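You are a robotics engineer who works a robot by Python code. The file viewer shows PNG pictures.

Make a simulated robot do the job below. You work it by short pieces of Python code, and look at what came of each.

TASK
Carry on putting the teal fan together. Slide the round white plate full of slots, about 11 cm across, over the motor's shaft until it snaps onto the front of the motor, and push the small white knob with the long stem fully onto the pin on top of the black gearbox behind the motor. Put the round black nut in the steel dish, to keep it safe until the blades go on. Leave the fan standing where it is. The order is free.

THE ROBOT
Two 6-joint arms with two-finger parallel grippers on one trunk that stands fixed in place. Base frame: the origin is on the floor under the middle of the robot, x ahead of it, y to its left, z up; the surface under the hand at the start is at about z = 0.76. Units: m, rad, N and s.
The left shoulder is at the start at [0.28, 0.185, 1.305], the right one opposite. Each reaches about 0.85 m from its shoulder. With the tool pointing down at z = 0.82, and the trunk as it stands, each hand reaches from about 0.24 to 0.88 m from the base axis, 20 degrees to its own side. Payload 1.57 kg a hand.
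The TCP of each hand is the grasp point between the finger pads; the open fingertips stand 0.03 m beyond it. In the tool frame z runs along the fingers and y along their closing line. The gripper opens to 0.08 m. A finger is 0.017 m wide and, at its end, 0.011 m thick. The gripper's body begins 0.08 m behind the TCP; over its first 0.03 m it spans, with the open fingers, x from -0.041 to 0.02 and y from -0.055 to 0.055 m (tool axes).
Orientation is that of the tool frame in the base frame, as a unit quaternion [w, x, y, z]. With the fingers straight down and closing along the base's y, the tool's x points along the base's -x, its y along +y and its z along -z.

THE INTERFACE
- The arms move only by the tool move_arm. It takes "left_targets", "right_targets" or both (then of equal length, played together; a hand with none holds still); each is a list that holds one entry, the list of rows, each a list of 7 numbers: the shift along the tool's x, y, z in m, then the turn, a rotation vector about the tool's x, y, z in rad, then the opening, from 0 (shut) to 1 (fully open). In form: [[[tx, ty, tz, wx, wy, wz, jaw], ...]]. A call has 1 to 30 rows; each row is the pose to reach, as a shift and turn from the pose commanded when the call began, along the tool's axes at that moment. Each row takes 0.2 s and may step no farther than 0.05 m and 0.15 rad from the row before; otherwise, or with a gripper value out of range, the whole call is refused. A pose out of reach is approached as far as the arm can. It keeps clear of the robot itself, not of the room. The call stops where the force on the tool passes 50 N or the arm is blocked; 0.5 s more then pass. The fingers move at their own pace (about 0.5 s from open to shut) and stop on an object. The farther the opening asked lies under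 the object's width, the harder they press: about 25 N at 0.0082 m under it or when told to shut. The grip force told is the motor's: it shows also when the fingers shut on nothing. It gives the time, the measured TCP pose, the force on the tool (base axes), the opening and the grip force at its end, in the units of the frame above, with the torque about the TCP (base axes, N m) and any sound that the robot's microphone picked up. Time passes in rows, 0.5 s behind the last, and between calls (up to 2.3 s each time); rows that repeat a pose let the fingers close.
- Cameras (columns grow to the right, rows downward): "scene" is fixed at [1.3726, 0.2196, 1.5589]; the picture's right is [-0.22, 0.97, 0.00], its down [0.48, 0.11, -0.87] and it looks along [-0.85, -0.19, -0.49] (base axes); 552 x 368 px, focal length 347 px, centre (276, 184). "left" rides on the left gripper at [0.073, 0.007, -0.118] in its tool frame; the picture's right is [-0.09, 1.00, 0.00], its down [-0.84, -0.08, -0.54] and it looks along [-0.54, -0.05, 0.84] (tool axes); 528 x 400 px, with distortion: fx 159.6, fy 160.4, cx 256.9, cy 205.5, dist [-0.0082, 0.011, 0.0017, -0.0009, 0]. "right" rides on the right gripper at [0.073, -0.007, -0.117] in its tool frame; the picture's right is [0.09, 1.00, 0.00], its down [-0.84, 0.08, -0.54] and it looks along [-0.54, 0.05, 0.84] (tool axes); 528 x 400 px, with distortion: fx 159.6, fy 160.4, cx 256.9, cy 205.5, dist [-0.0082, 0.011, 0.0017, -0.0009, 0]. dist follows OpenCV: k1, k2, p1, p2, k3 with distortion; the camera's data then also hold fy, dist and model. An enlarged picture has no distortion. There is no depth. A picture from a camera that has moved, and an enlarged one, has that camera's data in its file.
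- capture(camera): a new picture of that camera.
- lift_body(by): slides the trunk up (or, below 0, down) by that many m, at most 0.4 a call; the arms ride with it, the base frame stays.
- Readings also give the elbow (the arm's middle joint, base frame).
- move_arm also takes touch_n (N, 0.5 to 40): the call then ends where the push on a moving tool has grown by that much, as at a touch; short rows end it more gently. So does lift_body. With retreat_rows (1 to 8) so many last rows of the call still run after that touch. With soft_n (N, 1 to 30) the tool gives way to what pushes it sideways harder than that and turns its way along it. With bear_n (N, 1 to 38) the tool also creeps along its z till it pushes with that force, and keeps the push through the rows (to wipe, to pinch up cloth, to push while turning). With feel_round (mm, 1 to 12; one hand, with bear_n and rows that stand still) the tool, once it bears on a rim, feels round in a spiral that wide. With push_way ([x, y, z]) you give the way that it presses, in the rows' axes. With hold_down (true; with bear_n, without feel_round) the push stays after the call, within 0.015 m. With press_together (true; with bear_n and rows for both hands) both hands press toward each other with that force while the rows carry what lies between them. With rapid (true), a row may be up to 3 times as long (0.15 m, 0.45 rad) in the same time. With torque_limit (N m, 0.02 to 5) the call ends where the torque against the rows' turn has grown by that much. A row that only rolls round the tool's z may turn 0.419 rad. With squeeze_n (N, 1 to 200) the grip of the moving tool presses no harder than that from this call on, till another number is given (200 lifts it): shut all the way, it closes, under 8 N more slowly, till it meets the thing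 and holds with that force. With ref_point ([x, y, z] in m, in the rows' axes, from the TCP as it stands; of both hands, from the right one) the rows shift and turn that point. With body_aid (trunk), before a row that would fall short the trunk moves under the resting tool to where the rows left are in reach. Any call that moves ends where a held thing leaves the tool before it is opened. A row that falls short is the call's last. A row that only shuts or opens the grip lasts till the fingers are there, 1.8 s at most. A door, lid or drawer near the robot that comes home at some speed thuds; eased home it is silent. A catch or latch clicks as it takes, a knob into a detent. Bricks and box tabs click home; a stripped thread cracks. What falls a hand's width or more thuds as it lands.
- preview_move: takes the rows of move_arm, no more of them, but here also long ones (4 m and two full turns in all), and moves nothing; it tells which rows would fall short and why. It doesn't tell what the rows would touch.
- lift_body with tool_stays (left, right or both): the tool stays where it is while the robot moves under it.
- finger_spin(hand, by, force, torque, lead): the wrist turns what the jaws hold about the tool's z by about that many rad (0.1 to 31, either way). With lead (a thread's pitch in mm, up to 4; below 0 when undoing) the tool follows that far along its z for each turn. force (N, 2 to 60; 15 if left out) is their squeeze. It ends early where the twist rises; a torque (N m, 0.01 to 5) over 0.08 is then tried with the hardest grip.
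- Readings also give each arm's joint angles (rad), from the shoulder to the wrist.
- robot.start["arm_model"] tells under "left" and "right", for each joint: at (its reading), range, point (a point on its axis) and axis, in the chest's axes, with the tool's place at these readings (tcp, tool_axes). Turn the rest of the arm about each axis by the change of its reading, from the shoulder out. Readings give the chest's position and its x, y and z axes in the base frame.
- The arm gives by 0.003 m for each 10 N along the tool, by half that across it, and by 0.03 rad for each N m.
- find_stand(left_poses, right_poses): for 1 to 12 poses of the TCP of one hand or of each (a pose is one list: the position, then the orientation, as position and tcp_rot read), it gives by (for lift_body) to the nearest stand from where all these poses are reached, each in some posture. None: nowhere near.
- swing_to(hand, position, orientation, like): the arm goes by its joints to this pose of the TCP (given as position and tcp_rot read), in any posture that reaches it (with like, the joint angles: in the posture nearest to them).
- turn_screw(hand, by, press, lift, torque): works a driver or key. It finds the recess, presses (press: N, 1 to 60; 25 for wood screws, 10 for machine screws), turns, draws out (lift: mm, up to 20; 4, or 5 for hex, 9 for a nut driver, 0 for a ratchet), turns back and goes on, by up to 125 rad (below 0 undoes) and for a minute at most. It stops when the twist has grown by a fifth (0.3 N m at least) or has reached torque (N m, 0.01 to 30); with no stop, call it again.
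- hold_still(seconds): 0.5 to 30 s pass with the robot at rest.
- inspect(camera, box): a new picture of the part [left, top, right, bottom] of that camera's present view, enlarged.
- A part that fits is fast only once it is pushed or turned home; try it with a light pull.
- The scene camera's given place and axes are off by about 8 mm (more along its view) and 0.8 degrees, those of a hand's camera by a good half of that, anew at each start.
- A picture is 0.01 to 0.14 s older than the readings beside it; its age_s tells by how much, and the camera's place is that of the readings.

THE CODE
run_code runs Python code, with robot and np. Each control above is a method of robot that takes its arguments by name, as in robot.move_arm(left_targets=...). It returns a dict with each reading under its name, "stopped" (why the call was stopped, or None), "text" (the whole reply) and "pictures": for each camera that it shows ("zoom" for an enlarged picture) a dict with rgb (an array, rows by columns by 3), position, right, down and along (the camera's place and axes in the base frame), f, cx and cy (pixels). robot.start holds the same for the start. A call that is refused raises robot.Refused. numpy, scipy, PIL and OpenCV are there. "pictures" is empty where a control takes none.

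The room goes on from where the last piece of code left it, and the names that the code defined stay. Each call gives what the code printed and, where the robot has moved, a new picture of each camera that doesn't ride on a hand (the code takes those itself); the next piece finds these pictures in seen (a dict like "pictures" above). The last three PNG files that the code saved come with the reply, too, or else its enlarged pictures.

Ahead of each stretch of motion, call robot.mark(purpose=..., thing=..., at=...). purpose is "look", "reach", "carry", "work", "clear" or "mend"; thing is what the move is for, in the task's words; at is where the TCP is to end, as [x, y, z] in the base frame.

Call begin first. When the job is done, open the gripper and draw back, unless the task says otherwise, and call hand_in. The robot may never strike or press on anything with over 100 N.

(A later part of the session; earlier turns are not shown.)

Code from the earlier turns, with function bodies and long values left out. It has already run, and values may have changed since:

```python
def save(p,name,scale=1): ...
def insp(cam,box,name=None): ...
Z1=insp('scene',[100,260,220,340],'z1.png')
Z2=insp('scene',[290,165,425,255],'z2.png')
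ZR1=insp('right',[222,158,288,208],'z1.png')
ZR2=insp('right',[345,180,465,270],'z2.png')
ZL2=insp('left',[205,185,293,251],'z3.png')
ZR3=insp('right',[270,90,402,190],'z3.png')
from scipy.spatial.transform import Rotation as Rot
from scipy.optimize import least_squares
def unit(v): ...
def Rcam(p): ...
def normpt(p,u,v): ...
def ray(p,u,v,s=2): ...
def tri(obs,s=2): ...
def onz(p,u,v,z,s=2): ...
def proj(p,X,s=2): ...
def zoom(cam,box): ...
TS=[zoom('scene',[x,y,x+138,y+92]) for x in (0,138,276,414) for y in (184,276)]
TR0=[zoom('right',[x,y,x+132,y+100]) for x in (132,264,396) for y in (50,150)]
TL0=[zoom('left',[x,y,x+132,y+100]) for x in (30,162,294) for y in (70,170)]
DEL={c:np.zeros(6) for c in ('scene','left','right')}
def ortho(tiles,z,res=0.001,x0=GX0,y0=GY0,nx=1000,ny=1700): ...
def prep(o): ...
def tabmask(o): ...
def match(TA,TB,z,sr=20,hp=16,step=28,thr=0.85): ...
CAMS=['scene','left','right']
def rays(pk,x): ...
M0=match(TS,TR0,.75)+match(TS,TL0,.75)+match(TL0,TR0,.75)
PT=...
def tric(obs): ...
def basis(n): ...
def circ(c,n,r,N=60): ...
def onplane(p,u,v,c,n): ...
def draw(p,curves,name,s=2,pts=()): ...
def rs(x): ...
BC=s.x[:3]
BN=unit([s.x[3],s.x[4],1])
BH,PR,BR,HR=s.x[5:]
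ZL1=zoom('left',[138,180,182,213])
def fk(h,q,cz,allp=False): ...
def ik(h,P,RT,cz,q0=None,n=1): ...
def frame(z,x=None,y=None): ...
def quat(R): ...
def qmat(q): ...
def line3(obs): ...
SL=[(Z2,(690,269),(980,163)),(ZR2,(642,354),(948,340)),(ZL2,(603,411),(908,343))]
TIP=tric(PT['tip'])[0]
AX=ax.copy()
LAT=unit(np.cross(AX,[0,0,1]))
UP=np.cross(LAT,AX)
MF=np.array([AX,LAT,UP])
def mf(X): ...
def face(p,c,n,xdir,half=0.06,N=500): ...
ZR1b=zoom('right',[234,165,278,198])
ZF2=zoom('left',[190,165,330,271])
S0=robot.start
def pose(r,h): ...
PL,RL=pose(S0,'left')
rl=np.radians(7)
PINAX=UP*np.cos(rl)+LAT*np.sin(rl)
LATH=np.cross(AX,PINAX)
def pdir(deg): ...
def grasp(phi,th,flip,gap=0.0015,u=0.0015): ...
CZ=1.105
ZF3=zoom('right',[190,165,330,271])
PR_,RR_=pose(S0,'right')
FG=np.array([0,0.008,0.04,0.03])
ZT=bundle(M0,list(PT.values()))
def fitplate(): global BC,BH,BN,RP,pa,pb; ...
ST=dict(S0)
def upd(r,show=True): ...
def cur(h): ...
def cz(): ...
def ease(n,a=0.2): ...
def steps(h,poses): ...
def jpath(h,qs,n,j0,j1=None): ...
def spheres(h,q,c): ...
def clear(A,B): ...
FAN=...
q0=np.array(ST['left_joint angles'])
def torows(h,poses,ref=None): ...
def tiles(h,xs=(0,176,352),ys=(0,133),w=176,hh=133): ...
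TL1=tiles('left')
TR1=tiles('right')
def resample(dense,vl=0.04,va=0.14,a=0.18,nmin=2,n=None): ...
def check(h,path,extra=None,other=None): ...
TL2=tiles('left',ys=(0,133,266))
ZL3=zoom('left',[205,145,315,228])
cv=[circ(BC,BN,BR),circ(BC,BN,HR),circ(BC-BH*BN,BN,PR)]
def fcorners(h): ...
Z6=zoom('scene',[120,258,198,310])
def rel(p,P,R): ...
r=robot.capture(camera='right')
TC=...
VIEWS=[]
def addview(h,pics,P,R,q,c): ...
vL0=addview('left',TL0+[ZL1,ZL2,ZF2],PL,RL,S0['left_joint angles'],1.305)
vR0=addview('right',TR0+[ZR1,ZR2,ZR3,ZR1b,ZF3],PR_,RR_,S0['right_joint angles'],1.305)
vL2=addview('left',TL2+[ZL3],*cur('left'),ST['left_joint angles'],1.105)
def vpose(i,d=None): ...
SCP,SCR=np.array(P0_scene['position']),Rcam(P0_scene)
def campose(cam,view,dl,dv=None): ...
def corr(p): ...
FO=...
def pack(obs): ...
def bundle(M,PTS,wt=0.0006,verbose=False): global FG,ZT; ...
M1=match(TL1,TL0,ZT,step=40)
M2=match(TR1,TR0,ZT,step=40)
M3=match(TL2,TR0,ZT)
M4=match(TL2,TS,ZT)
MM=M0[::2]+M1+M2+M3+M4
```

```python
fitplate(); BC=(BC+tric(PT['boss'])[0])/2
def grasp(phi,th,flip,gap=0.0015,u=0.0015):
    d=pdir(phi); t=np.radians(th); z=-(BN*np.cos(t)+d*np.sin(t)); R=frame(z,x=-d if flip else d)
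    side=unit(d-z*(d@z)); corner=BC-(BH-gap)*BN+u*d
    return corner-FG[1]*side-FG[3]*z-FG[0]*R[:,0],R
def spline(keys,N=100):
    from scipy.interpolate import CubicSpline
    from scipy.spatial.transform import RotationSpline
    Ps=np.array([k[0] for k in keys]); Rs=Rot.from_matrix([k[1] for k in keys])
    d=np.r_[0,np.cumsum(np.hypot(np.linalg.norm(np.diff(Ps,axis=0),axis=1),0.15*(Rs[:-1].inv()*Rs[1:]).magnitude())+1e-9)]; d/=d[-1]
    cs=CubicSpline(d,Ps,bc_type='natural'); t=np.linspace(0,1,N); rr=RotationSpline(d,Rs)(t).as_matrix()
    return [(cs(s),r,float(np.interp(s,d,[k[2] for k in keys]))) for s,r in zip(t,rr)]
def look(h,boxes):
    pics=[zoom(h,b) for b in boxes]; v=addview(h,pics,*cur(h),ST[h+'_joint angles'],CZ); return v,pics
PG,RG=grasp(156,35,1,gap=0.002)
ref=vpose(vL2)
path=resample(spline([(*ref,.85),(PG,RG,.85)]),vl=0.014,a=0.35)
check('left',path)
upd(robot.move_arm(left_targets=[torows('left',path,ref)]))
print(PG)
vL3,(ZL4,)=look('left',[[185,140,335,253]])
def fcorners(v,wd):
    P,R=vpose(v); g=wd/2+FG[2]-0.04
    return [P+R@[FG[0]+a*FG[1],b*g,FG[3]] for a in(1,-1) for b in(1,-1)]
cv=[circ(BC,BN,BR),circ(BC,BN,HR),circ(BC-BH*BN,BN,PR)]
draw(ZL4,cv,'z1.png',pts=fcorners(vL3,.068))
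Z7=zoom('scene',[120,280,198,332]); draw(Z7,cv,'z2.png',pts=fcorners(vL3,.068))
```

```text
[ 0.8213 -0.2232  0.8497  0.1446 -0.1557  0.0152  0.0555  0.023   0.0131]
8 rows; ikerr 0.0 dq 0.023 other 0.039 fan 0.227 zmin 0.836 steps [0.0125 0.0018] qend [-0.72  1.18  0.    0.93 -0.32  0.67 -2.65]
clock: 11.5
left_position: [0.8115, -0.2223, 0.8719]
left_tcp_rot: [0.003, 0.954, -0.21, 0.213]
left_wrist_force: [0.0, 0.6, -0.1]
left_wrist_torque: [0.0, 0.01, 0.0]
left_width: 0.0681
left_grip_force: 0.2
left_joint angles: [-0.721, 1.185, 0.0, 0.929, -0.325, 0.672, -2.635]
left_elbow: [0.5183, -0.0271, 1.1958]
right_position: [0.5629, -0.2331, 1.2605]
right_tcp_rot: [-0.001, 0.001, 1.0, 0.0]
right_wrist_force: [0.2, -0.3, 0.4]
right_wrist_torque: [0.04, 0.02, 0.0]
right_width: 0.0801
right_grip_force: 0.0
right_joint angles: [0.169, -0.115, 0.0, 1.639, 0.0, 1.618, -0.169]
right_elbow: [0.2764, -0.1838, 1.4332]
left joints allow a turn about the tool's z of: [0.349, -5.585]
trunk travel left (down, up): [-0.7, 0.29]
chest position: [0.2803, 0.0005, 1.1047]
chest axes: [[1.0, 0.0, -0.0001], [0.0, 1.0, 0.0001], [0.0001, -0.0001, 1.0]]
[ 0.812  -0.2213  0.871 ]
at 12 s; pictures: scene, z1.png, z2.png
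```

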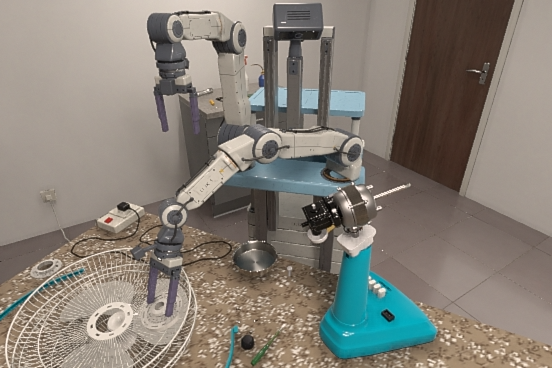

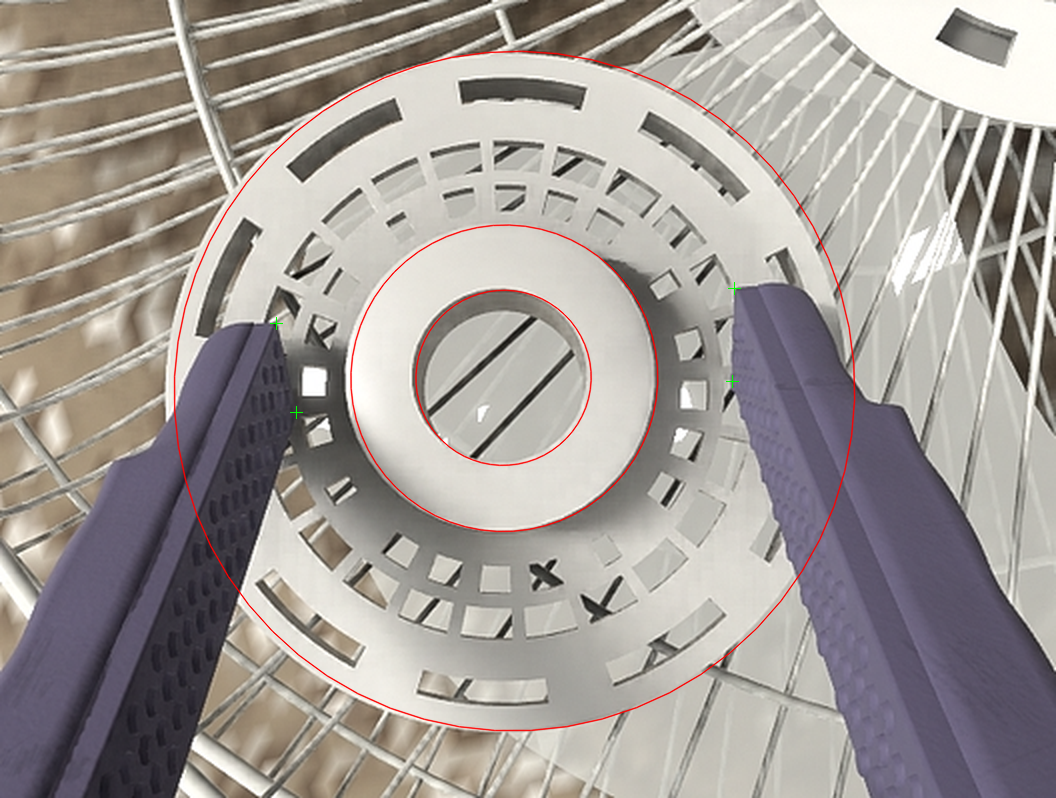

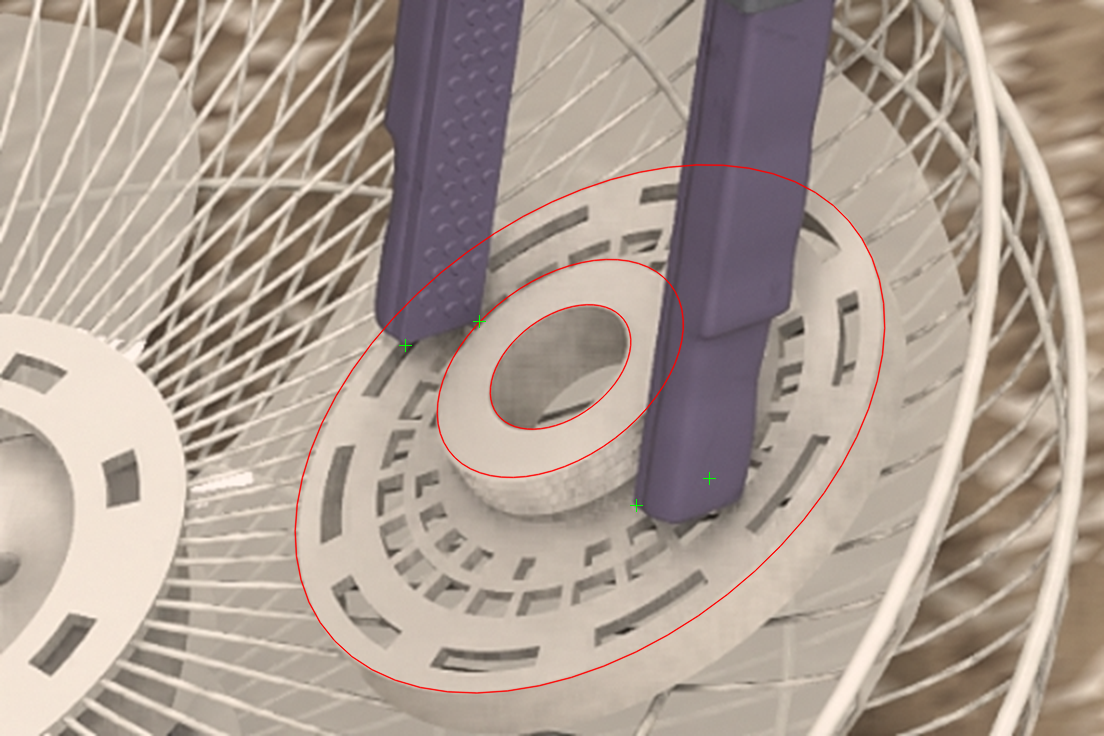

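```python
P,R=vpose(vL3); Bc=onplane(ZL4,500,377,BC,BN)
d=pdir(156)
for X in fcorners(vL3,.068): print(np.array([(X-Bc)@d,(X-Bc)@R[:,1],(X-Bc)@BN+BH])*1000)
dy=float((Bc-P)@R[:,1]); print(dy)
P1=P+dy*R[:,1]-0.0007*BN
upd(robot.move_arm(left_targets=[torows('left',[(P1,R,.68),(P1,R,.55),(P1,R,0.0)],(P,R))]))
vL4,(ZL5,)=look('left',[[185,140,335,253]])
draw(ZL5,cv,'z1.png',pts=fcorners(vL4,ST['left_width']))
if 0.040<ST['left_width']<0.048:
    P2=P1+0.06*BN-0.045*R[:,2]
    robot.mark(purpose='carry',thing='round white plate full of slots',at=[float(v) for v in P2])
    path=resample(spline([(P1,R,0),(P1+0.025*BN-0.006*R[:,2],R,0),(P2,R,0)]),vl=0.02,a=0.35)
    upd(robot.move_arm(left_targets=[torows('left',path,(P1,R))]))
    vL5,(ZL6,)=look('left',[[185,140,335,253]]); save(ZL6,'z2.png',2)
    Z8=zoom('scene',[110,250,200,310]); save(Z8,'z3.png',2)
```

```text
[-11.0982  35.8595  11.6905]
[-10.9581 -33.7567  11.8062]
[ 1.8191 35.8595  2.6076]
[  1.9592 -33.7567   2.7233]
-0.0010514146417187934
clock: 13.1
left_position: [0.812, -0.2195, 0.8712]
left_tcp_rot: [0.002, 0.955, -0.21, 0.21]
left_wrist_force: [0.2, -0.4, 0.5]
left_mean force: [0.08, -0.29, 1.04]
left_wrist_torque: [0.01, -0.04, 0.03]
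left_width: 0.0421
left_grip_force: 25.0
left_joint angles: [-0.716, 1.183, 0.0, 0.93, -0.312, 0.674, -2.648]
left_elbow: [0.5216, -0.0224, 1.1952]
right_position: [0.5628, -0.2331, 1.2605]
right_tcp_rot: [-0.001, 0.001, 1.0, 0.0]
right_wrist_force: [0.4, 0.2, -1.1]
right_mean force: [0.09, -0.09, -0.32]
right_wrist_torque: [0.01, 0.0, -0.03]
right_width: 0.0801
right_grip_force: 0.1
right_joint angles: [0.169, -0.115, 0.0, 1.639, 0.0, 1.618, -0.169]
right_elbow: [0.2764, -0.1838, 1.4332]
left joints allow a turn about the tool's z of: [0.349, -5.585]
trunk travel left (down, up): [-0.7, 0.29]
chest position: [0.2803, 0.0005, 1.1047]
chest axes: [[1.0, 0.0, -0.0001], [0.0, 1.0, 0.0001], [0.0001, -0.0001, 1.0]]
clock: 15.2
left_position: [0.8015, -0.2247, 0.9702]
left_tcp_rot: [0.004, 0.955, -0.21, 0.209]
left_wrist_force: [0.5, 0.2, -0.5]
left_wrist_torque: [-0.03, 0.0, -0.03]
left_width: 0.0421
left_grip_force: 24.4
left_joint angles: [-0.733, 1.011, 0.0, 0.934, -0.267, 0.84, -2.698]
left_elbow: [0.5023, -0.0139, 1.2508]
right_position: [0.5629, -0.2331, 1.2605]
right_tcp_rot: [-0.001, 0.001, 1.0, 0.0]
right_wrist_force: [0.5, 0.9, 0.2]
right_wrist_torque: [0.02, -0.02, 0.01]
right_width: 0.0801
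right_grip_force: 0.0
right_joint angles: [0.169, -0.115, 0.0, 1.639, 0.0, 1.618, -0.169]
right_elbow: [0.2764, -0.1838, 1.4332]
left joints allow a turn about the tool's z of: [0.175, -5.585]
trunk travel left (down, up): [-0.7, 0.29]
chest position: [0.2803, 0.0005, 1.1047]
chest axes: [[1.0, 0.0, -0.0001], [0.0, 1.0, 0.0001], [0.0001, -0.0001, 1.0]]
at 15 s; pictures: scene, z1.png, z2.png, z3.png
```

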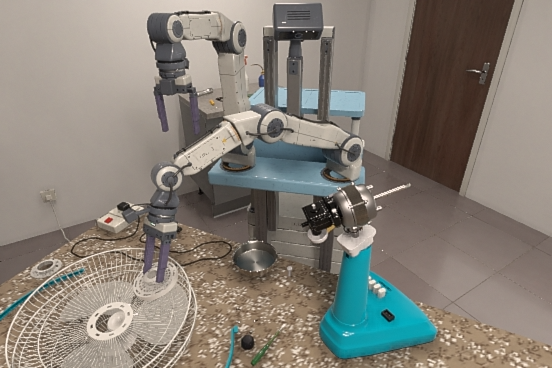

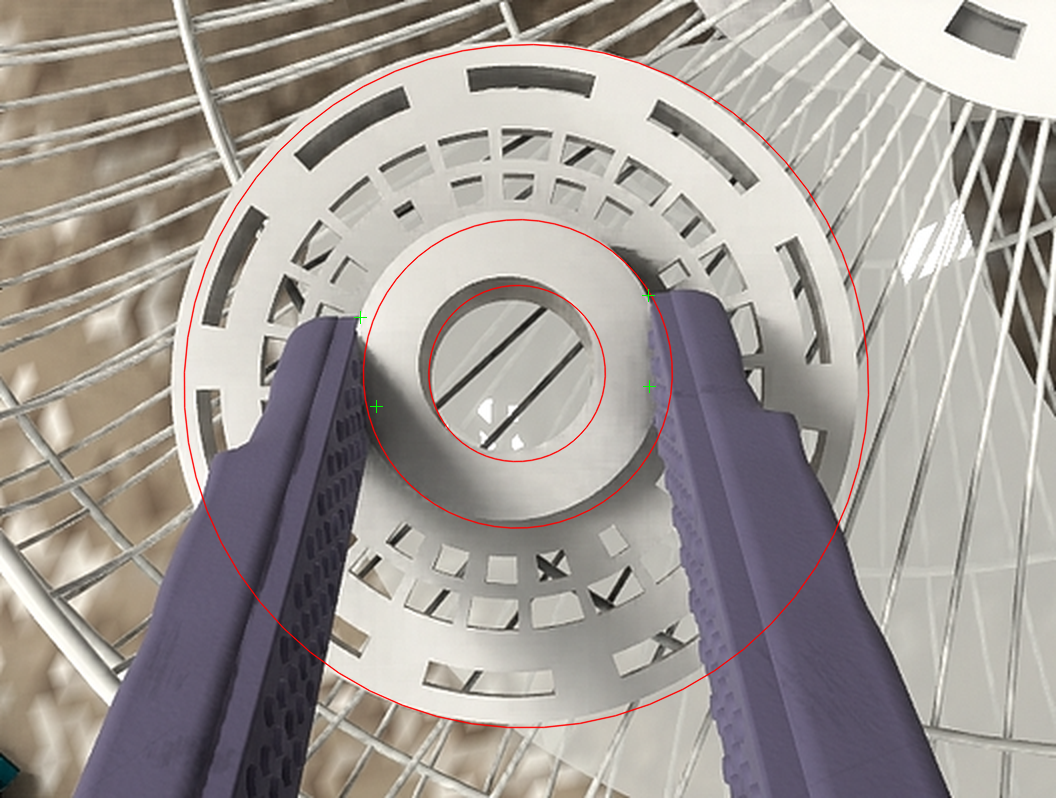

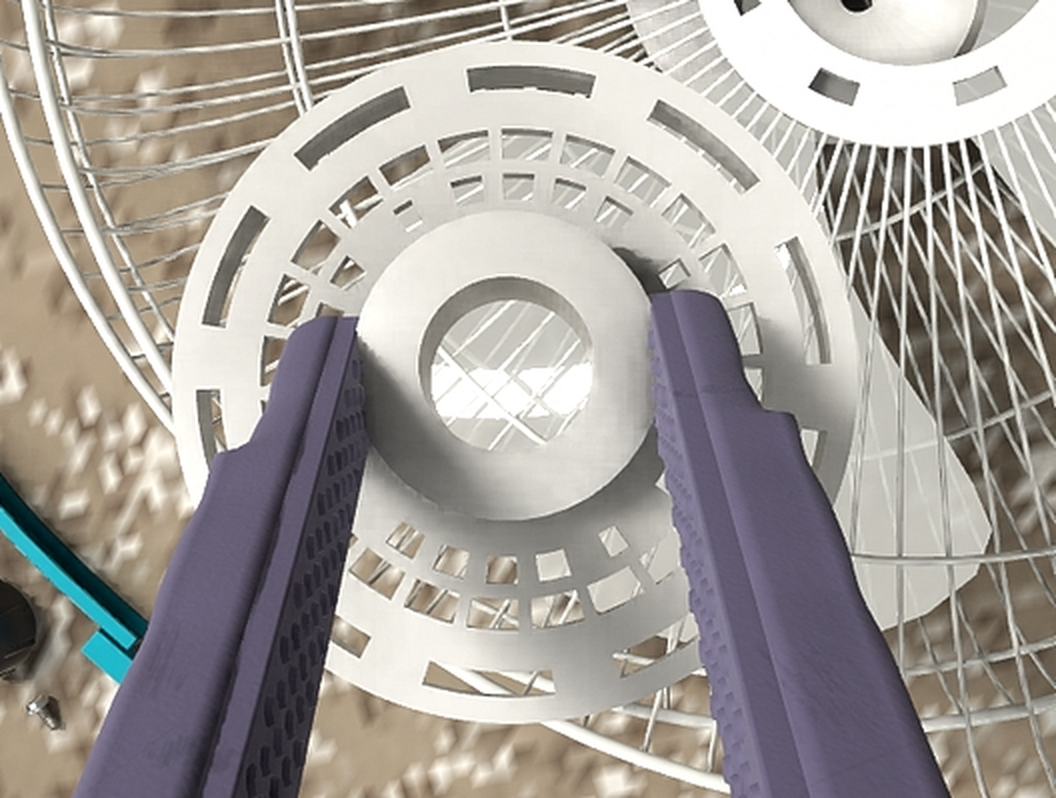

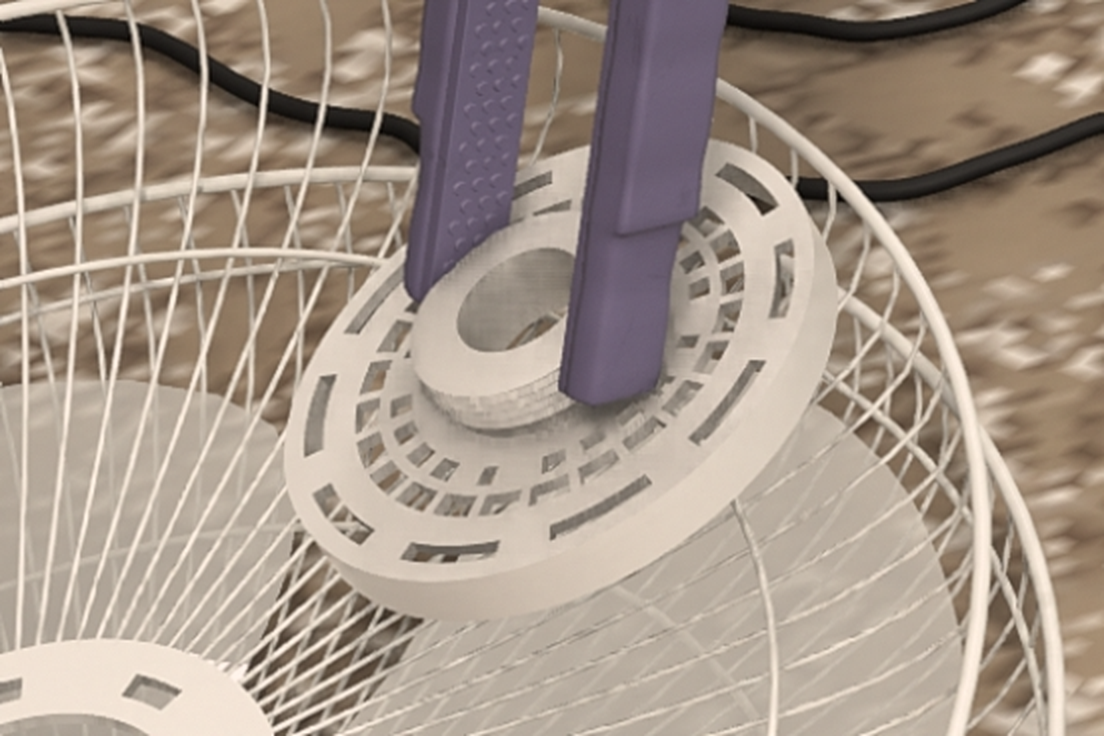

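```python
def fitpl(rim,bo,ho,c0,n0,free=True):
    a,b=basis(n0)
    def f(x):
        c=x[:3]; n=unit(n0+x[3]*a+x[4]*b); h,R,rb,rh=x[5:]
        return [np.linalg.norm(onplane(*o,c-h*n,n)-(c-h*n))-R for o in rim]+[np.linalg.norm(onplane(*o,c,n)-c)-rb for o in bo]+[np.linalg.norm(onplane(*o,c,n)-c)-rh for o in ho]+list((x[5:]-[.0152,.0555,.023,.0131])*(0.5 if free else 20))
    s=least_squares(f,np.r_[c0,0,0,.0152,.0555,.023,.0131],x_scale=0.01); print(s.x,np.std(s.fun))
    return s.x[:3],unit(n0+s.x[3]*a+s.x[4]*b)
rim2=[(ZL6,u,v) for u,v in [(172,375),(200,235),(300,110),(420,50),(530,41),(650,70),(760,147),(830,255),(857,385),(830,515),(690,668),(520,724),(400,705)]]+[(Z8,u,v) for u,v in [(284,455),(305,365),(370,283),(320,542),(440,582),(560,563),(690,493),(790,370),(814,265),(780,175)]]
bo2=[(ZL6,u,v) for u,v in [(510,210),(513,520),(420,488),(600,492),(620,253),(400,258)]]+[(Z8,u,v) for u,v in [(412,340),(490,399),(450,260)]]
ho2=[(ZL6,u,v) for u,v in [(419,365),(510,276),(510,452),(445,303),(575,302)]]+[(Z8,u,v) for u,v in [(456,320),(495,352),(555,248),(485,275)]]
P,R=vpose(vL5)
c,n=fitpl(rim2,bo2,ho2,BC+P-vpose(vL4)[0],BN)
CH_=R.T@(c-P); NH=R.T@n; print(CH_,NH,np.degrees(np.arctan2(NH[0],-NH[2])))
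cv=[circ(c,n,BR),circ(c,n,HR),circ(c-BH*n,n,PR)]
draw(ZL6,cv,'z1.png');draw(Z8,cv,'z2.png')
# solid spots: between neighbouring inner slots
g=[]
for a,b in [((390,205),(352,258)),((632,208),(675,262)),((625,535),(667,487))]:
    v=R.T@(unit(onplane(ZL6,*a,c-BH*n,n)-c+BH*n)+unit(onplane(ZL6,*b,c-BH*n,n)-c+BH*n)); F=frame(NH,x=[1,0,0]); g.append(np.degrees(np.arctan2(v@F[:,1],v@F[:,0])))
print(g, np.degrees(np.arctan2((R.T@pdir(17))@F[:,1],(R.T@pdir(17))@F[:,0])))
def motorframe():
    global TIP,AX,LAT,UP,MF,PINAX,LATH,FAN
    ax,S=line3(SL); AX=ax*np.sign(ax[1]); TIP=tric(PT['tip'])[0]; LAT=unit(np.cross(AX,[0,0,1])); UP=np.cross(LAT,AX); MF=np.array([AX,LAT,UP])
    PINAX=UP*np.cos(rl)+LAT*np.sin(rl); LATH=np.cross(AX,PINAX)
    FAN=np.array([np.r_[TIP+AX*t,r] for t,r in [(0,.005),(-.02,.005),(-.04,.005),(-.06,.005),(-.11,.04),(-.125,.048),(-.145,.042),(-.195,.037),(-.225,.006)]]+[np.r_[TIP-0.205*AX-0.055*UP,.025]]+[[0.75,0.25,z,.045] for z in np.linspace(.8,1.09,10)])
motorframe(); print(TIP,AX,PINAX)
```

```text
[ 0.8135 -0.2275  0.95   -0.002  -0.0185  0.016   0.0551  0.0231  0.013 ] 0.0006682358492841751
[ 0.0025 -0.0002  0.0239] [ 0.5841 -0.003  -0.8117] 35.73808486224001
[np.float64(40.42290216449553), np.float64(-49.869672599049515), np.float64(-138.92011438560812)] 41.12119456930621
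[0.7092 0.3378 1.2134] [-0.3847  0.8775  0.2862] [ 0.2257 -0.2112  0.951 ]
at 15 s; pictures: z1.png, z2.png
```

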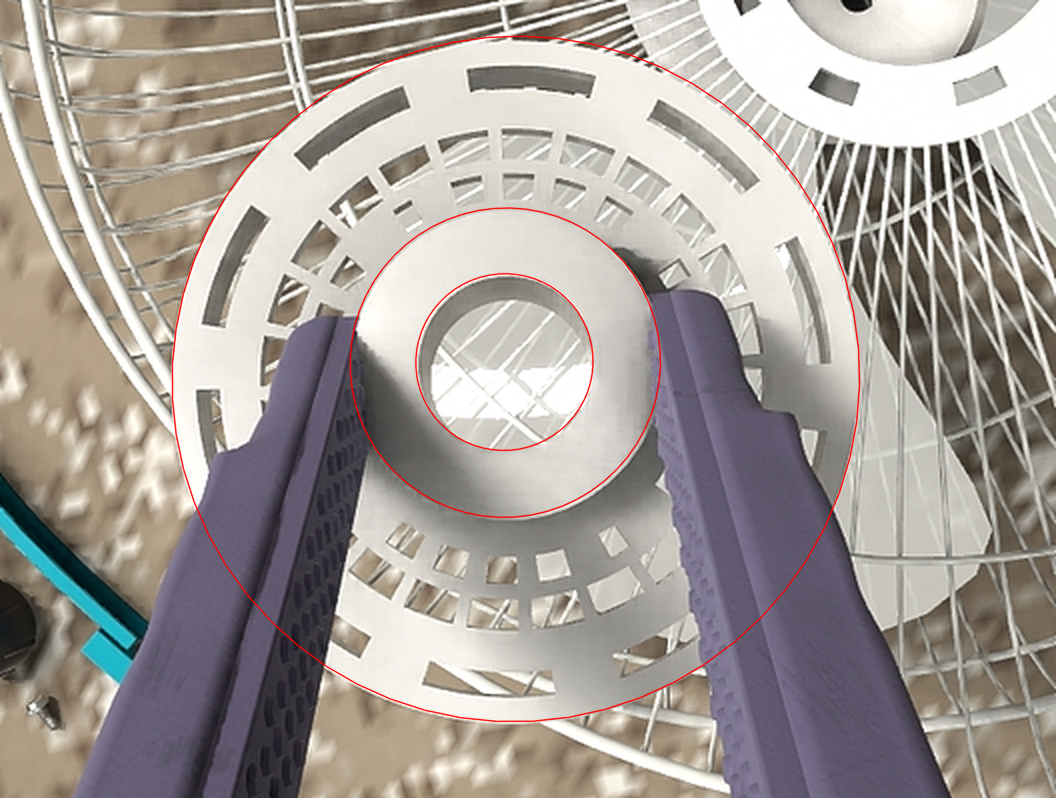

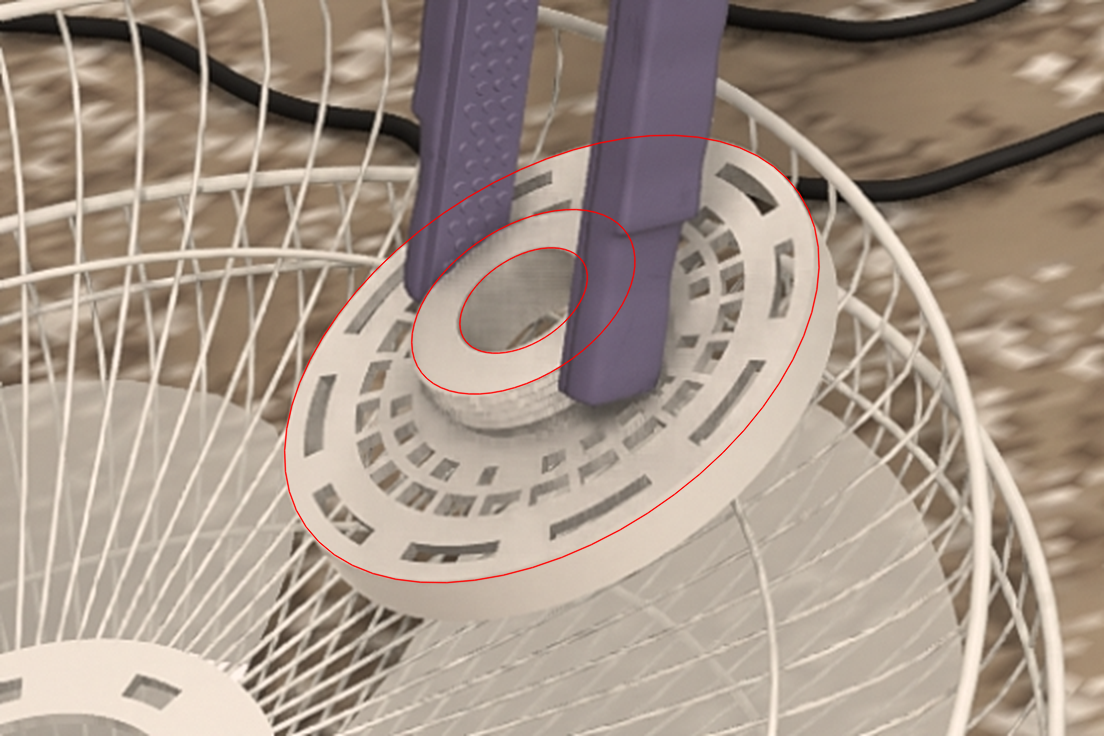

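```python
CH_=np.array([0.0022,0.0,0.0243]); NH=unit([0.584,0,-0.812])
F=frame(NH,x=[1,0,0]); GH=F@[np.cos(np.radians(40.5)),np.sin(np.radians(40.5)),0]
def plate_pose(off,k=2):
    RF=frame(AX,x=Rot.from_rotvec(AX*k*np.pi/2).apply(PINAX)); R=RF@frame(NH,x=GH).T
    return TIP+off*AX-R@CH_,R
PLS=np.array([np.r_[p,0.012] for p in circ(CH_-0.021*NH,NH,0.047,16)])
Pa,Ra=plate_pose(0.045); e,qa=ik('left',Pa,Ra,CZ,[0.83,0.29,0,1.44,0.8,1.45,-2.46]); print(e,qa,Pa)
qL=np.array(ST['left_joint angles']); qR=np.array(ST['right_joint angles'])
dL,_=jpath('left',[qL,[-0.42,0.32,0,1.45,-0.1,1.15,-2.62],[0.25,0.0,0,1.68,0.3,1.35,-2.55],[0.75,0.14,0,1.56,0.66,1.43,-2.49],qa],150,0)
STUB=tric([(Z2,95,496),(ZR2,105,380)])[0]; print(STUB,mf(STUB))
def brace(gap,beta=45):
    b=np.radians(beta); R=frame(LAT*np.cos(b)-UP*np.sin(b),y=AX)
    return STUB-(gap+0.0115)*AX-R@[FG[0],0,0.020],R
Pb,Rb=brace(0.02); e,qb=ik('right',Pb,Rb,CZ,[-0.4,0.4,0,1.3,0,0.7,0]); print(e,qb,Pb)
dR,_=jpath('right',[qR,qb],150,1.0,0.0)
pL=resample(dL,n=30); pR=[(*cur('right'),1.0)]*10+resample(dR,n=20,a=0.3)
o=check('left',pL,PLS); print(o[:,3].round(3)); o=check('right',pR,other=qa); print(o[:,3].round(3))
def both(pL,pR,eL=None):
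    a=np.array(ST['left_joint angles']); b=np.array(ST['right_joint angles']); out=[]
    for l,r in zip(pL,pR):
        a=ik('left',l[0],l[1],cz(),a)[1]; b=ik('right',r[0],r[1],cz(),b)[1]; out.append(clear(spheres('left',a,cz()),spheres('right',b,cz())))
    return np.array(out).round(3)
print(both(pL,pR))
print(robot.preview_move(left_targets=[torows('left',pL)],right_targets=[torows('right',pR)])['text'])
```

```text
3.3360447161196047e-09 [ 0.8366  0.2515  0.      1.4849  0.807   1.424  -2.4917] [0.6783 0.3864 1.2443]
[0.8    0.135  1.1447] [-232.5044    1.6852   -2.244 ]
4.74818171259342e-13 [-0.4242  0.3763  0.      1.6517  0.5834  0.3613 -0.3373] [0.8    0.0979 1.1485]
30 rows; ikerr 0.0 dq 0.089 other 0.034 fan -0.005 zmin 0.912 steps [0.0325 0.1139] qend [ 0.84  0.25  0.    1.48  0.81  1.42 -2.49]
[ 0.244  0.244  0.244  0.245  0.228  0.208  0.189  0.17   0.146  0.121  0.098  0.078  0.063  0.049  0.042  0.039  0.04   0.037  0.029  0.022  0.015  0.011
  0.013  0.017  0.007 -0.005  0.001  0.017  0.029  0.035]
30 rows; ikerr 0.0 dq 0.092 other 0.245 fan -0.024 zmin 1.055 steps [0.0285 0.0661] qend [-0.42  0.38  0.    1.65  0.58  0.36 -0.34]
[ 0.377  0.377  0.377  0.377  0.377  0.377  0.377  0.377  0.377  0.377  0.372  0.363  0.35   0.333  0.31   0.284  0.257  0.231  0.203  0.176  0.149  0.121
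  0.093  0.066  0.038  0.015 -0.003 -0.015 -0.022 -0.024]
[0.034 0.038 0.043 0.051 0.06  0.071 0.079 0.088 0.1   0.117 0.133 0.15  0.163 0.173 0.184 0.191 0.19  0.19  0.192 0.195 0.199 0.205 0.212 0.219 0.227 0.234
 0.239 0.242 0.245 0.245]
every row is in reach
at 15 s; pictures: scene
```

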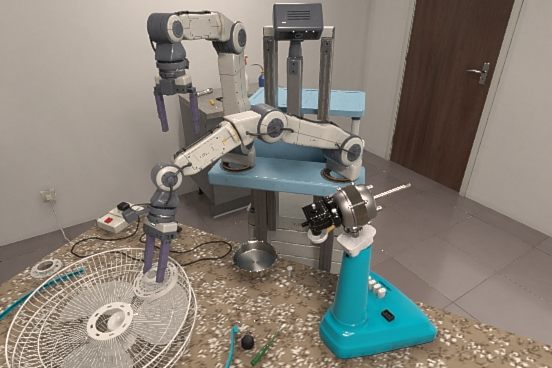

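```python
def spheres(h,q,c,j=1.0):
    P,R,pt=fk(h,q,c,True); S=[]
    for a,b,r in ((pt[1],pt[3],.05),(pt[3],pt[4],.055),(pt[4],pt[5],.045),(pt[5],P-0.13*R[:,2],.045)):
        for t in np.linspace(0,1,7): S.append(np.r_[a+(b-a)*t,r])
    for y in(-1,1):
        for z in np.linspace(-.09,.025,9): S.append(np.r_[P+R@[0,y*(.006+.04*j),z],.010])
    for v,r in (([.073,0,-.135],.03),([-.01,.03,-.11],.033),([-.01,-.03,-.11],.033)): S.append(np.r_[P+R@v,r])
    return np.array(S)
def check(h,path,extra=None,other=None):
    q=np.array(ST[h+'_joint angles']); o='right' if h=='left' else 'left'; SO=spheres(o,other if other is not None else ST[o+'_joint angles'],cz(),ST[o+'_width']/.08); out=[]
    for P,R,j in path:
        e,q2=ik(h,P,R,cz(),q); S=spheres(h,q2,cz(),j if extra is None else ST[h+'_width']/.08)
        if extra is not None: S=np.vstack([S,np.c_[P+extra[:,:3]@R.T,extra[:,3]]])
        out.append([e,np.abs(q2-q).max(),clear(S,SO),clear(S,FAN),(S[:,2]-S[:,3]).min()]); q=q2
    out=np.array(out); print(len(path),'rows; ikerr',out[:,0].max().round(4),'dq',out[:,1].max().round(3),'other',out[:,2].min().round(3),'fan',out[:,3].min().round(3),'zmin',out[:,4].min().round(3),'steps',steps(h,path),'qend',q.round(2))
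    return out
Pa,Ra=plate_pose(0.05); e,qa=ik('left',Pa,Ra,CZ,qa)
dL,_=jpath('left',[qL,[-0.45,0.32,0,1.45,-0.1,1.18,-2.62],[0.2,-0.08,0,1.74,0.25,1.45,-2.55],[0.80,0.02,0,1.68,0.62,1.45,-2.49],qa],150,0)
Pb,Rb=brace(0.018,55); e,qb=ik('right',Pb,Rb,CZ,qb); print(e,qb)
dR,_=jpath('right',[qR,qb],150,1.0,0.0)
pL=resample(dL,n=30); pR=[(*cur('right'),1.0)]*10+[(P,R,max(0,1-2.5*(1-j))) for P,R,j in resample(dR,n=20,a=0.3)]
o1=check('left',pL,PLS); print(o1[:,3].round(3)); o2=check('right',pR,other=qa); print(o2[:,3].round(3))
pv=robot.preview_move(left_targets=[torows('left',pL)],right_targets=[torows('right',pR)])['text']; print(pv)
def brief(r):
    upd(r,False)
    print('\n'.join(l for l in r['text'].split('\n') if not any(k in l for k in('elbow','chest','trunk travel'))))
if o1[:,3].min()>0.028 and o2[:,3].min()>0.008 and 'every' in pv:
    robot.mark(purpose='carry',thing='round white plate full of slots',at=[float(v) for v in Pa])
    brief(robot.move_arm(left_targets=[torows('left',pL)],right_targets=[torows('right',pR)]))
    for h in('left','right'): save(robot.capture(camera=h)['pictures'][h],h+'.png',2)
    Z9=zoom('scene',[270,140,450,260]); save(Z9,'z1.png',2)
```

```text
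1.9328069361406527e-08 [-0.4105  0.4524  0.      1.4359  0.3946  0.6613 -0.1501]
30 rows; ikerr 0.0 dq 0.1 other 0.035 fan 0.009 zmin 0.912 steps [0.035  0.1225] qend [ 0.85  0.26  0.    1.47  0.81  1.44 -2.49]
[0.244 0.244 0.244 0.245 0.224 0.203 0.184 0.167 0.145 0.119 0.097 0.08  0.07  0.068 0.072 0.078 0.078 0.077 0.075 0.07  0.065 0.062 0.06  0.06  0.035 0.01
 0.009 0.021 0.032 0.038]
30 rows; ikerr 0.0 dq 0.064 other 0.262 fan 0.014 zmin 1.055 steps [0.0288 0.0555] qend [-0.41  0.45  0.    1.44  0.39  0.66 -0.15]
[0.378 0.378 0.378 0.378 0.378 0.378 0.378 0.378 0.378 0.378 0.374 0.367 0.357 0.343 0.325 0.304 0.283 0.262 0.237 0.21  0.183 0.155 0.128 0.101 0.074 0.053
 0.036 0.025 0.018 0.014]
every row is in reach
at 15 s; pictures: scene
```

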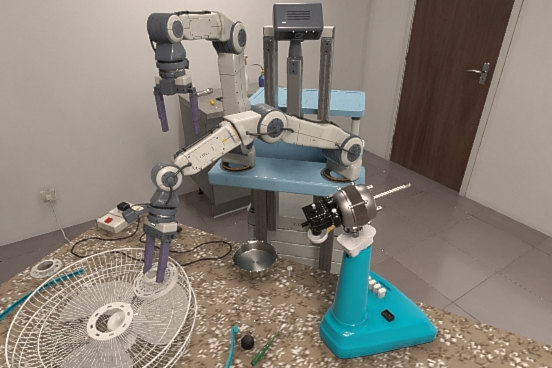

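```python
dL,_=jpath('left',[qL,[-0.45,0.32,0,1.45,-0.1,1.18,-2.62],[0.2,-0.05,0,1.72,0.25,1.42,-2.55],[0.87,0.05,0,1.66,0.64,1.43,-2.49],qa],150,0)
pL=resample(dL,n=30)
o1=check('left',pL,PLS); print(o1[:,3].round(3))
pv=robot.preview_move(left_targets=[torows('left',pL)],right_targets=[torows('right',pR)])['text']; print(pv)
if o1[:,3].min()>0.02 and 'every' in pv:
    robot.mark(purpose='carry',thing='round white plate full of slots',at=[float(v) for v in Pa])
    brief(robot.move_arm(left_targets=[torows('left',pL)],right_targets=[torows('right',pR)]))
    for h in('left','right'): save(robot.capture(camera=h)['pictures'][h],h+'.png',2)
    Z9=zoom('scene',[270,140,450,260]); save(Z9,'z1.png',2)
```

```text
30 rows; ikerr 0.0 dq 0.102 other 0.035 fan 0.024 zmin 0.912 steps [0.0351 0.1228] qend [ 0.85  0.26  0.    1.47  0.81  1.44 -2.49]
[0.244 0.244 0.244 0.245 0.224 0.203 0.184 0.167 0.145 0.119 0.096 0.08  0.069 0.065 0.067 0.071 0.067 0.062 0.058 0.053 0.053 0.055 0.059 0.051 0.034 0.026
 0.024 0.028 0.034 0.038]
every row is in reach
clock: 21.9
left_position: [0.6774, 0.3907, 1.2431]
left_tcp_rot: [0.388, 0.635, 0.667, 0.029]
left_wrist_force: [0.1, 0.0, -0.8]
left_wrist_torque: [-0.03, 0.0, 0.0]
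left_width: 0.0422
left_grip_force: 24.4
left_joint angles: [0.846, 0.257, 0.0, 1.478, 0.808, 1.431, -2.499]
right_position: [0.7987, 0.0989, 1.1512]
right_tcp_rot: [0.263, -0.153, 0.932, 0.196]
right_wrist_force: [0.4, 0.6, -0.2]
right_wrist_torque: [0.01, 0.0, 0.0]
right_width: 0.0
right_grip_force: 18.4
right_joint angles: [-0.41, 0.447, 0.0, 1.45, 0.4, 0.653, -0.159]
left joints allow a turn about the tool's z of: [0.524, -5.411]
right joints allow a turn about the tool's z of: [3.142, -2.793]
at 22 s; pictures: scene, left.png, right.png, z1.png
```

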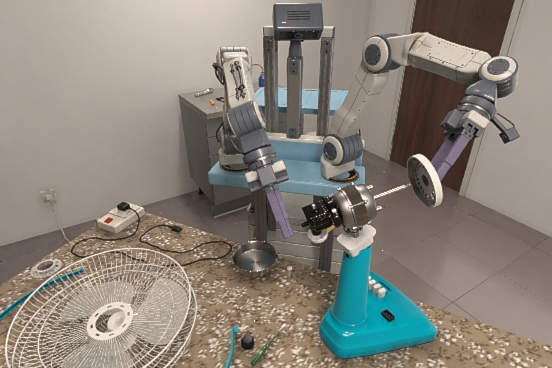

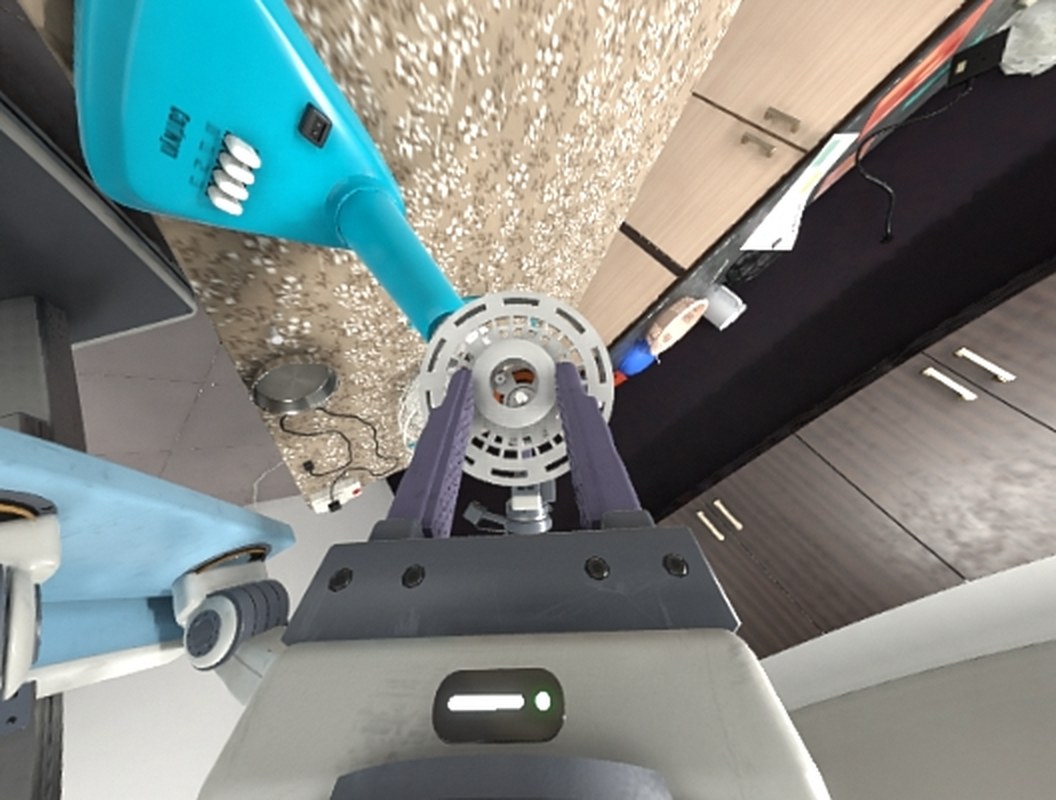

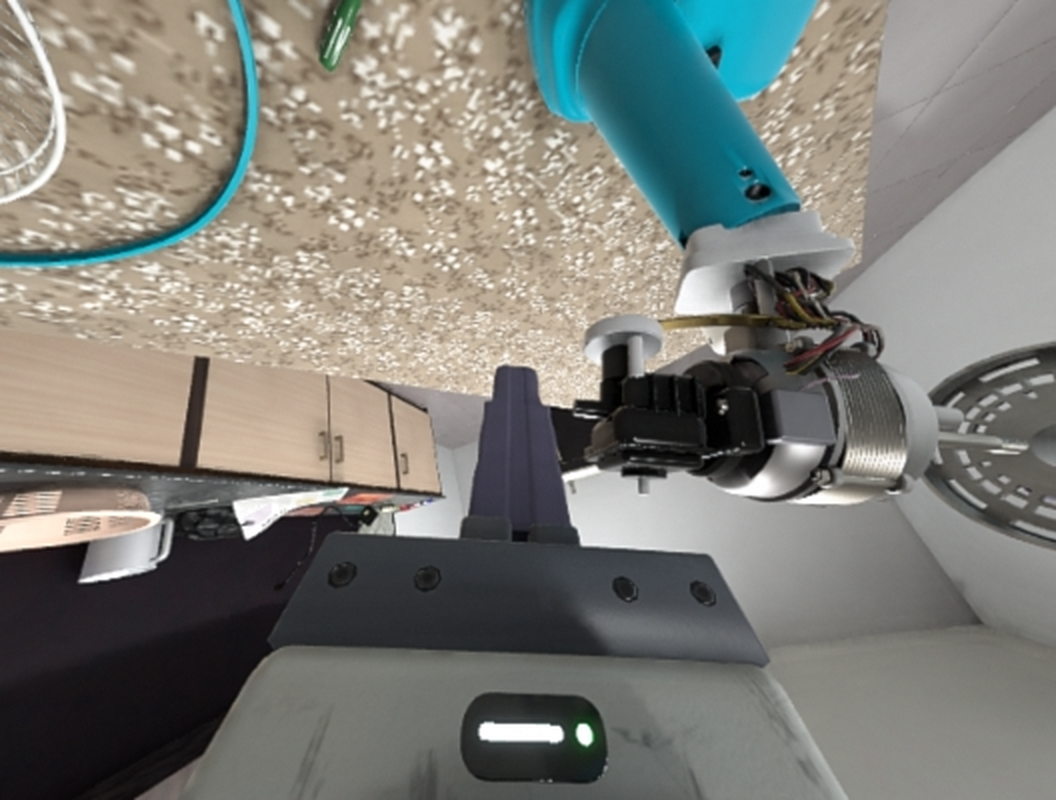

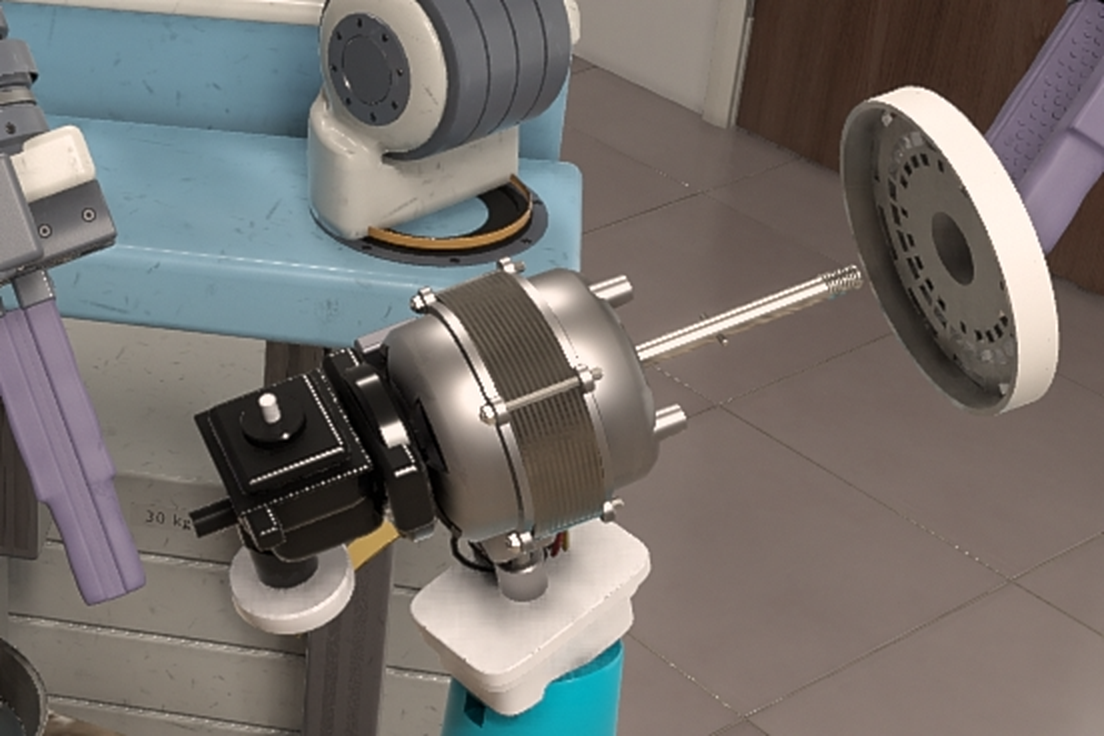

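```python
vL6,pics=look('left',[[185,140,335,253],[232,172,288,214]]+[[x,y,x+132,y+100] for x in(80,212) for y in(0,100)]); ZL7,ZL8=pics[:2]; TL3=pics[2:]
vR2,pics=look('right',[[235,150,375,256],[400,160,528,280]]+[[x,y,x+132,y+100] for x in(0,132,264,396) for y in(0,90)]); ZR4,ZR5=pics[:2]; TR2=pics[2:]
def platecv(v):
    P,R=vpose(v); c=P+R@CH_; n=R@NH
    return [circ(c,n,BR),circ(c,n,HR),circ(c-BH*n,n,PR),circ(c-(BH+.012)*n,n,PR),circ(c-(BH+.003)*n,n,HR)]
axl=np.array([TIP-0.24*AX,TIP+0.06*AX])
draw(ZL8,platecv(vL6)+[circ(TIP,AX,.004),circ(TIP-.08*AX,AX,.012)],'z1.png')
draw(ZR4,[axl],'z2.png',pts=[STUB,tric(PT['pin'])[0]]+fcorners(vR2,0))
Z10=zoom('scene',[340,145,460,225]); draw(Z10,platecv(vL6)[2:]+[axl],'z3.png')
```

```text
at 22 s; pictures: z1.png, z2.png, z3.png
```

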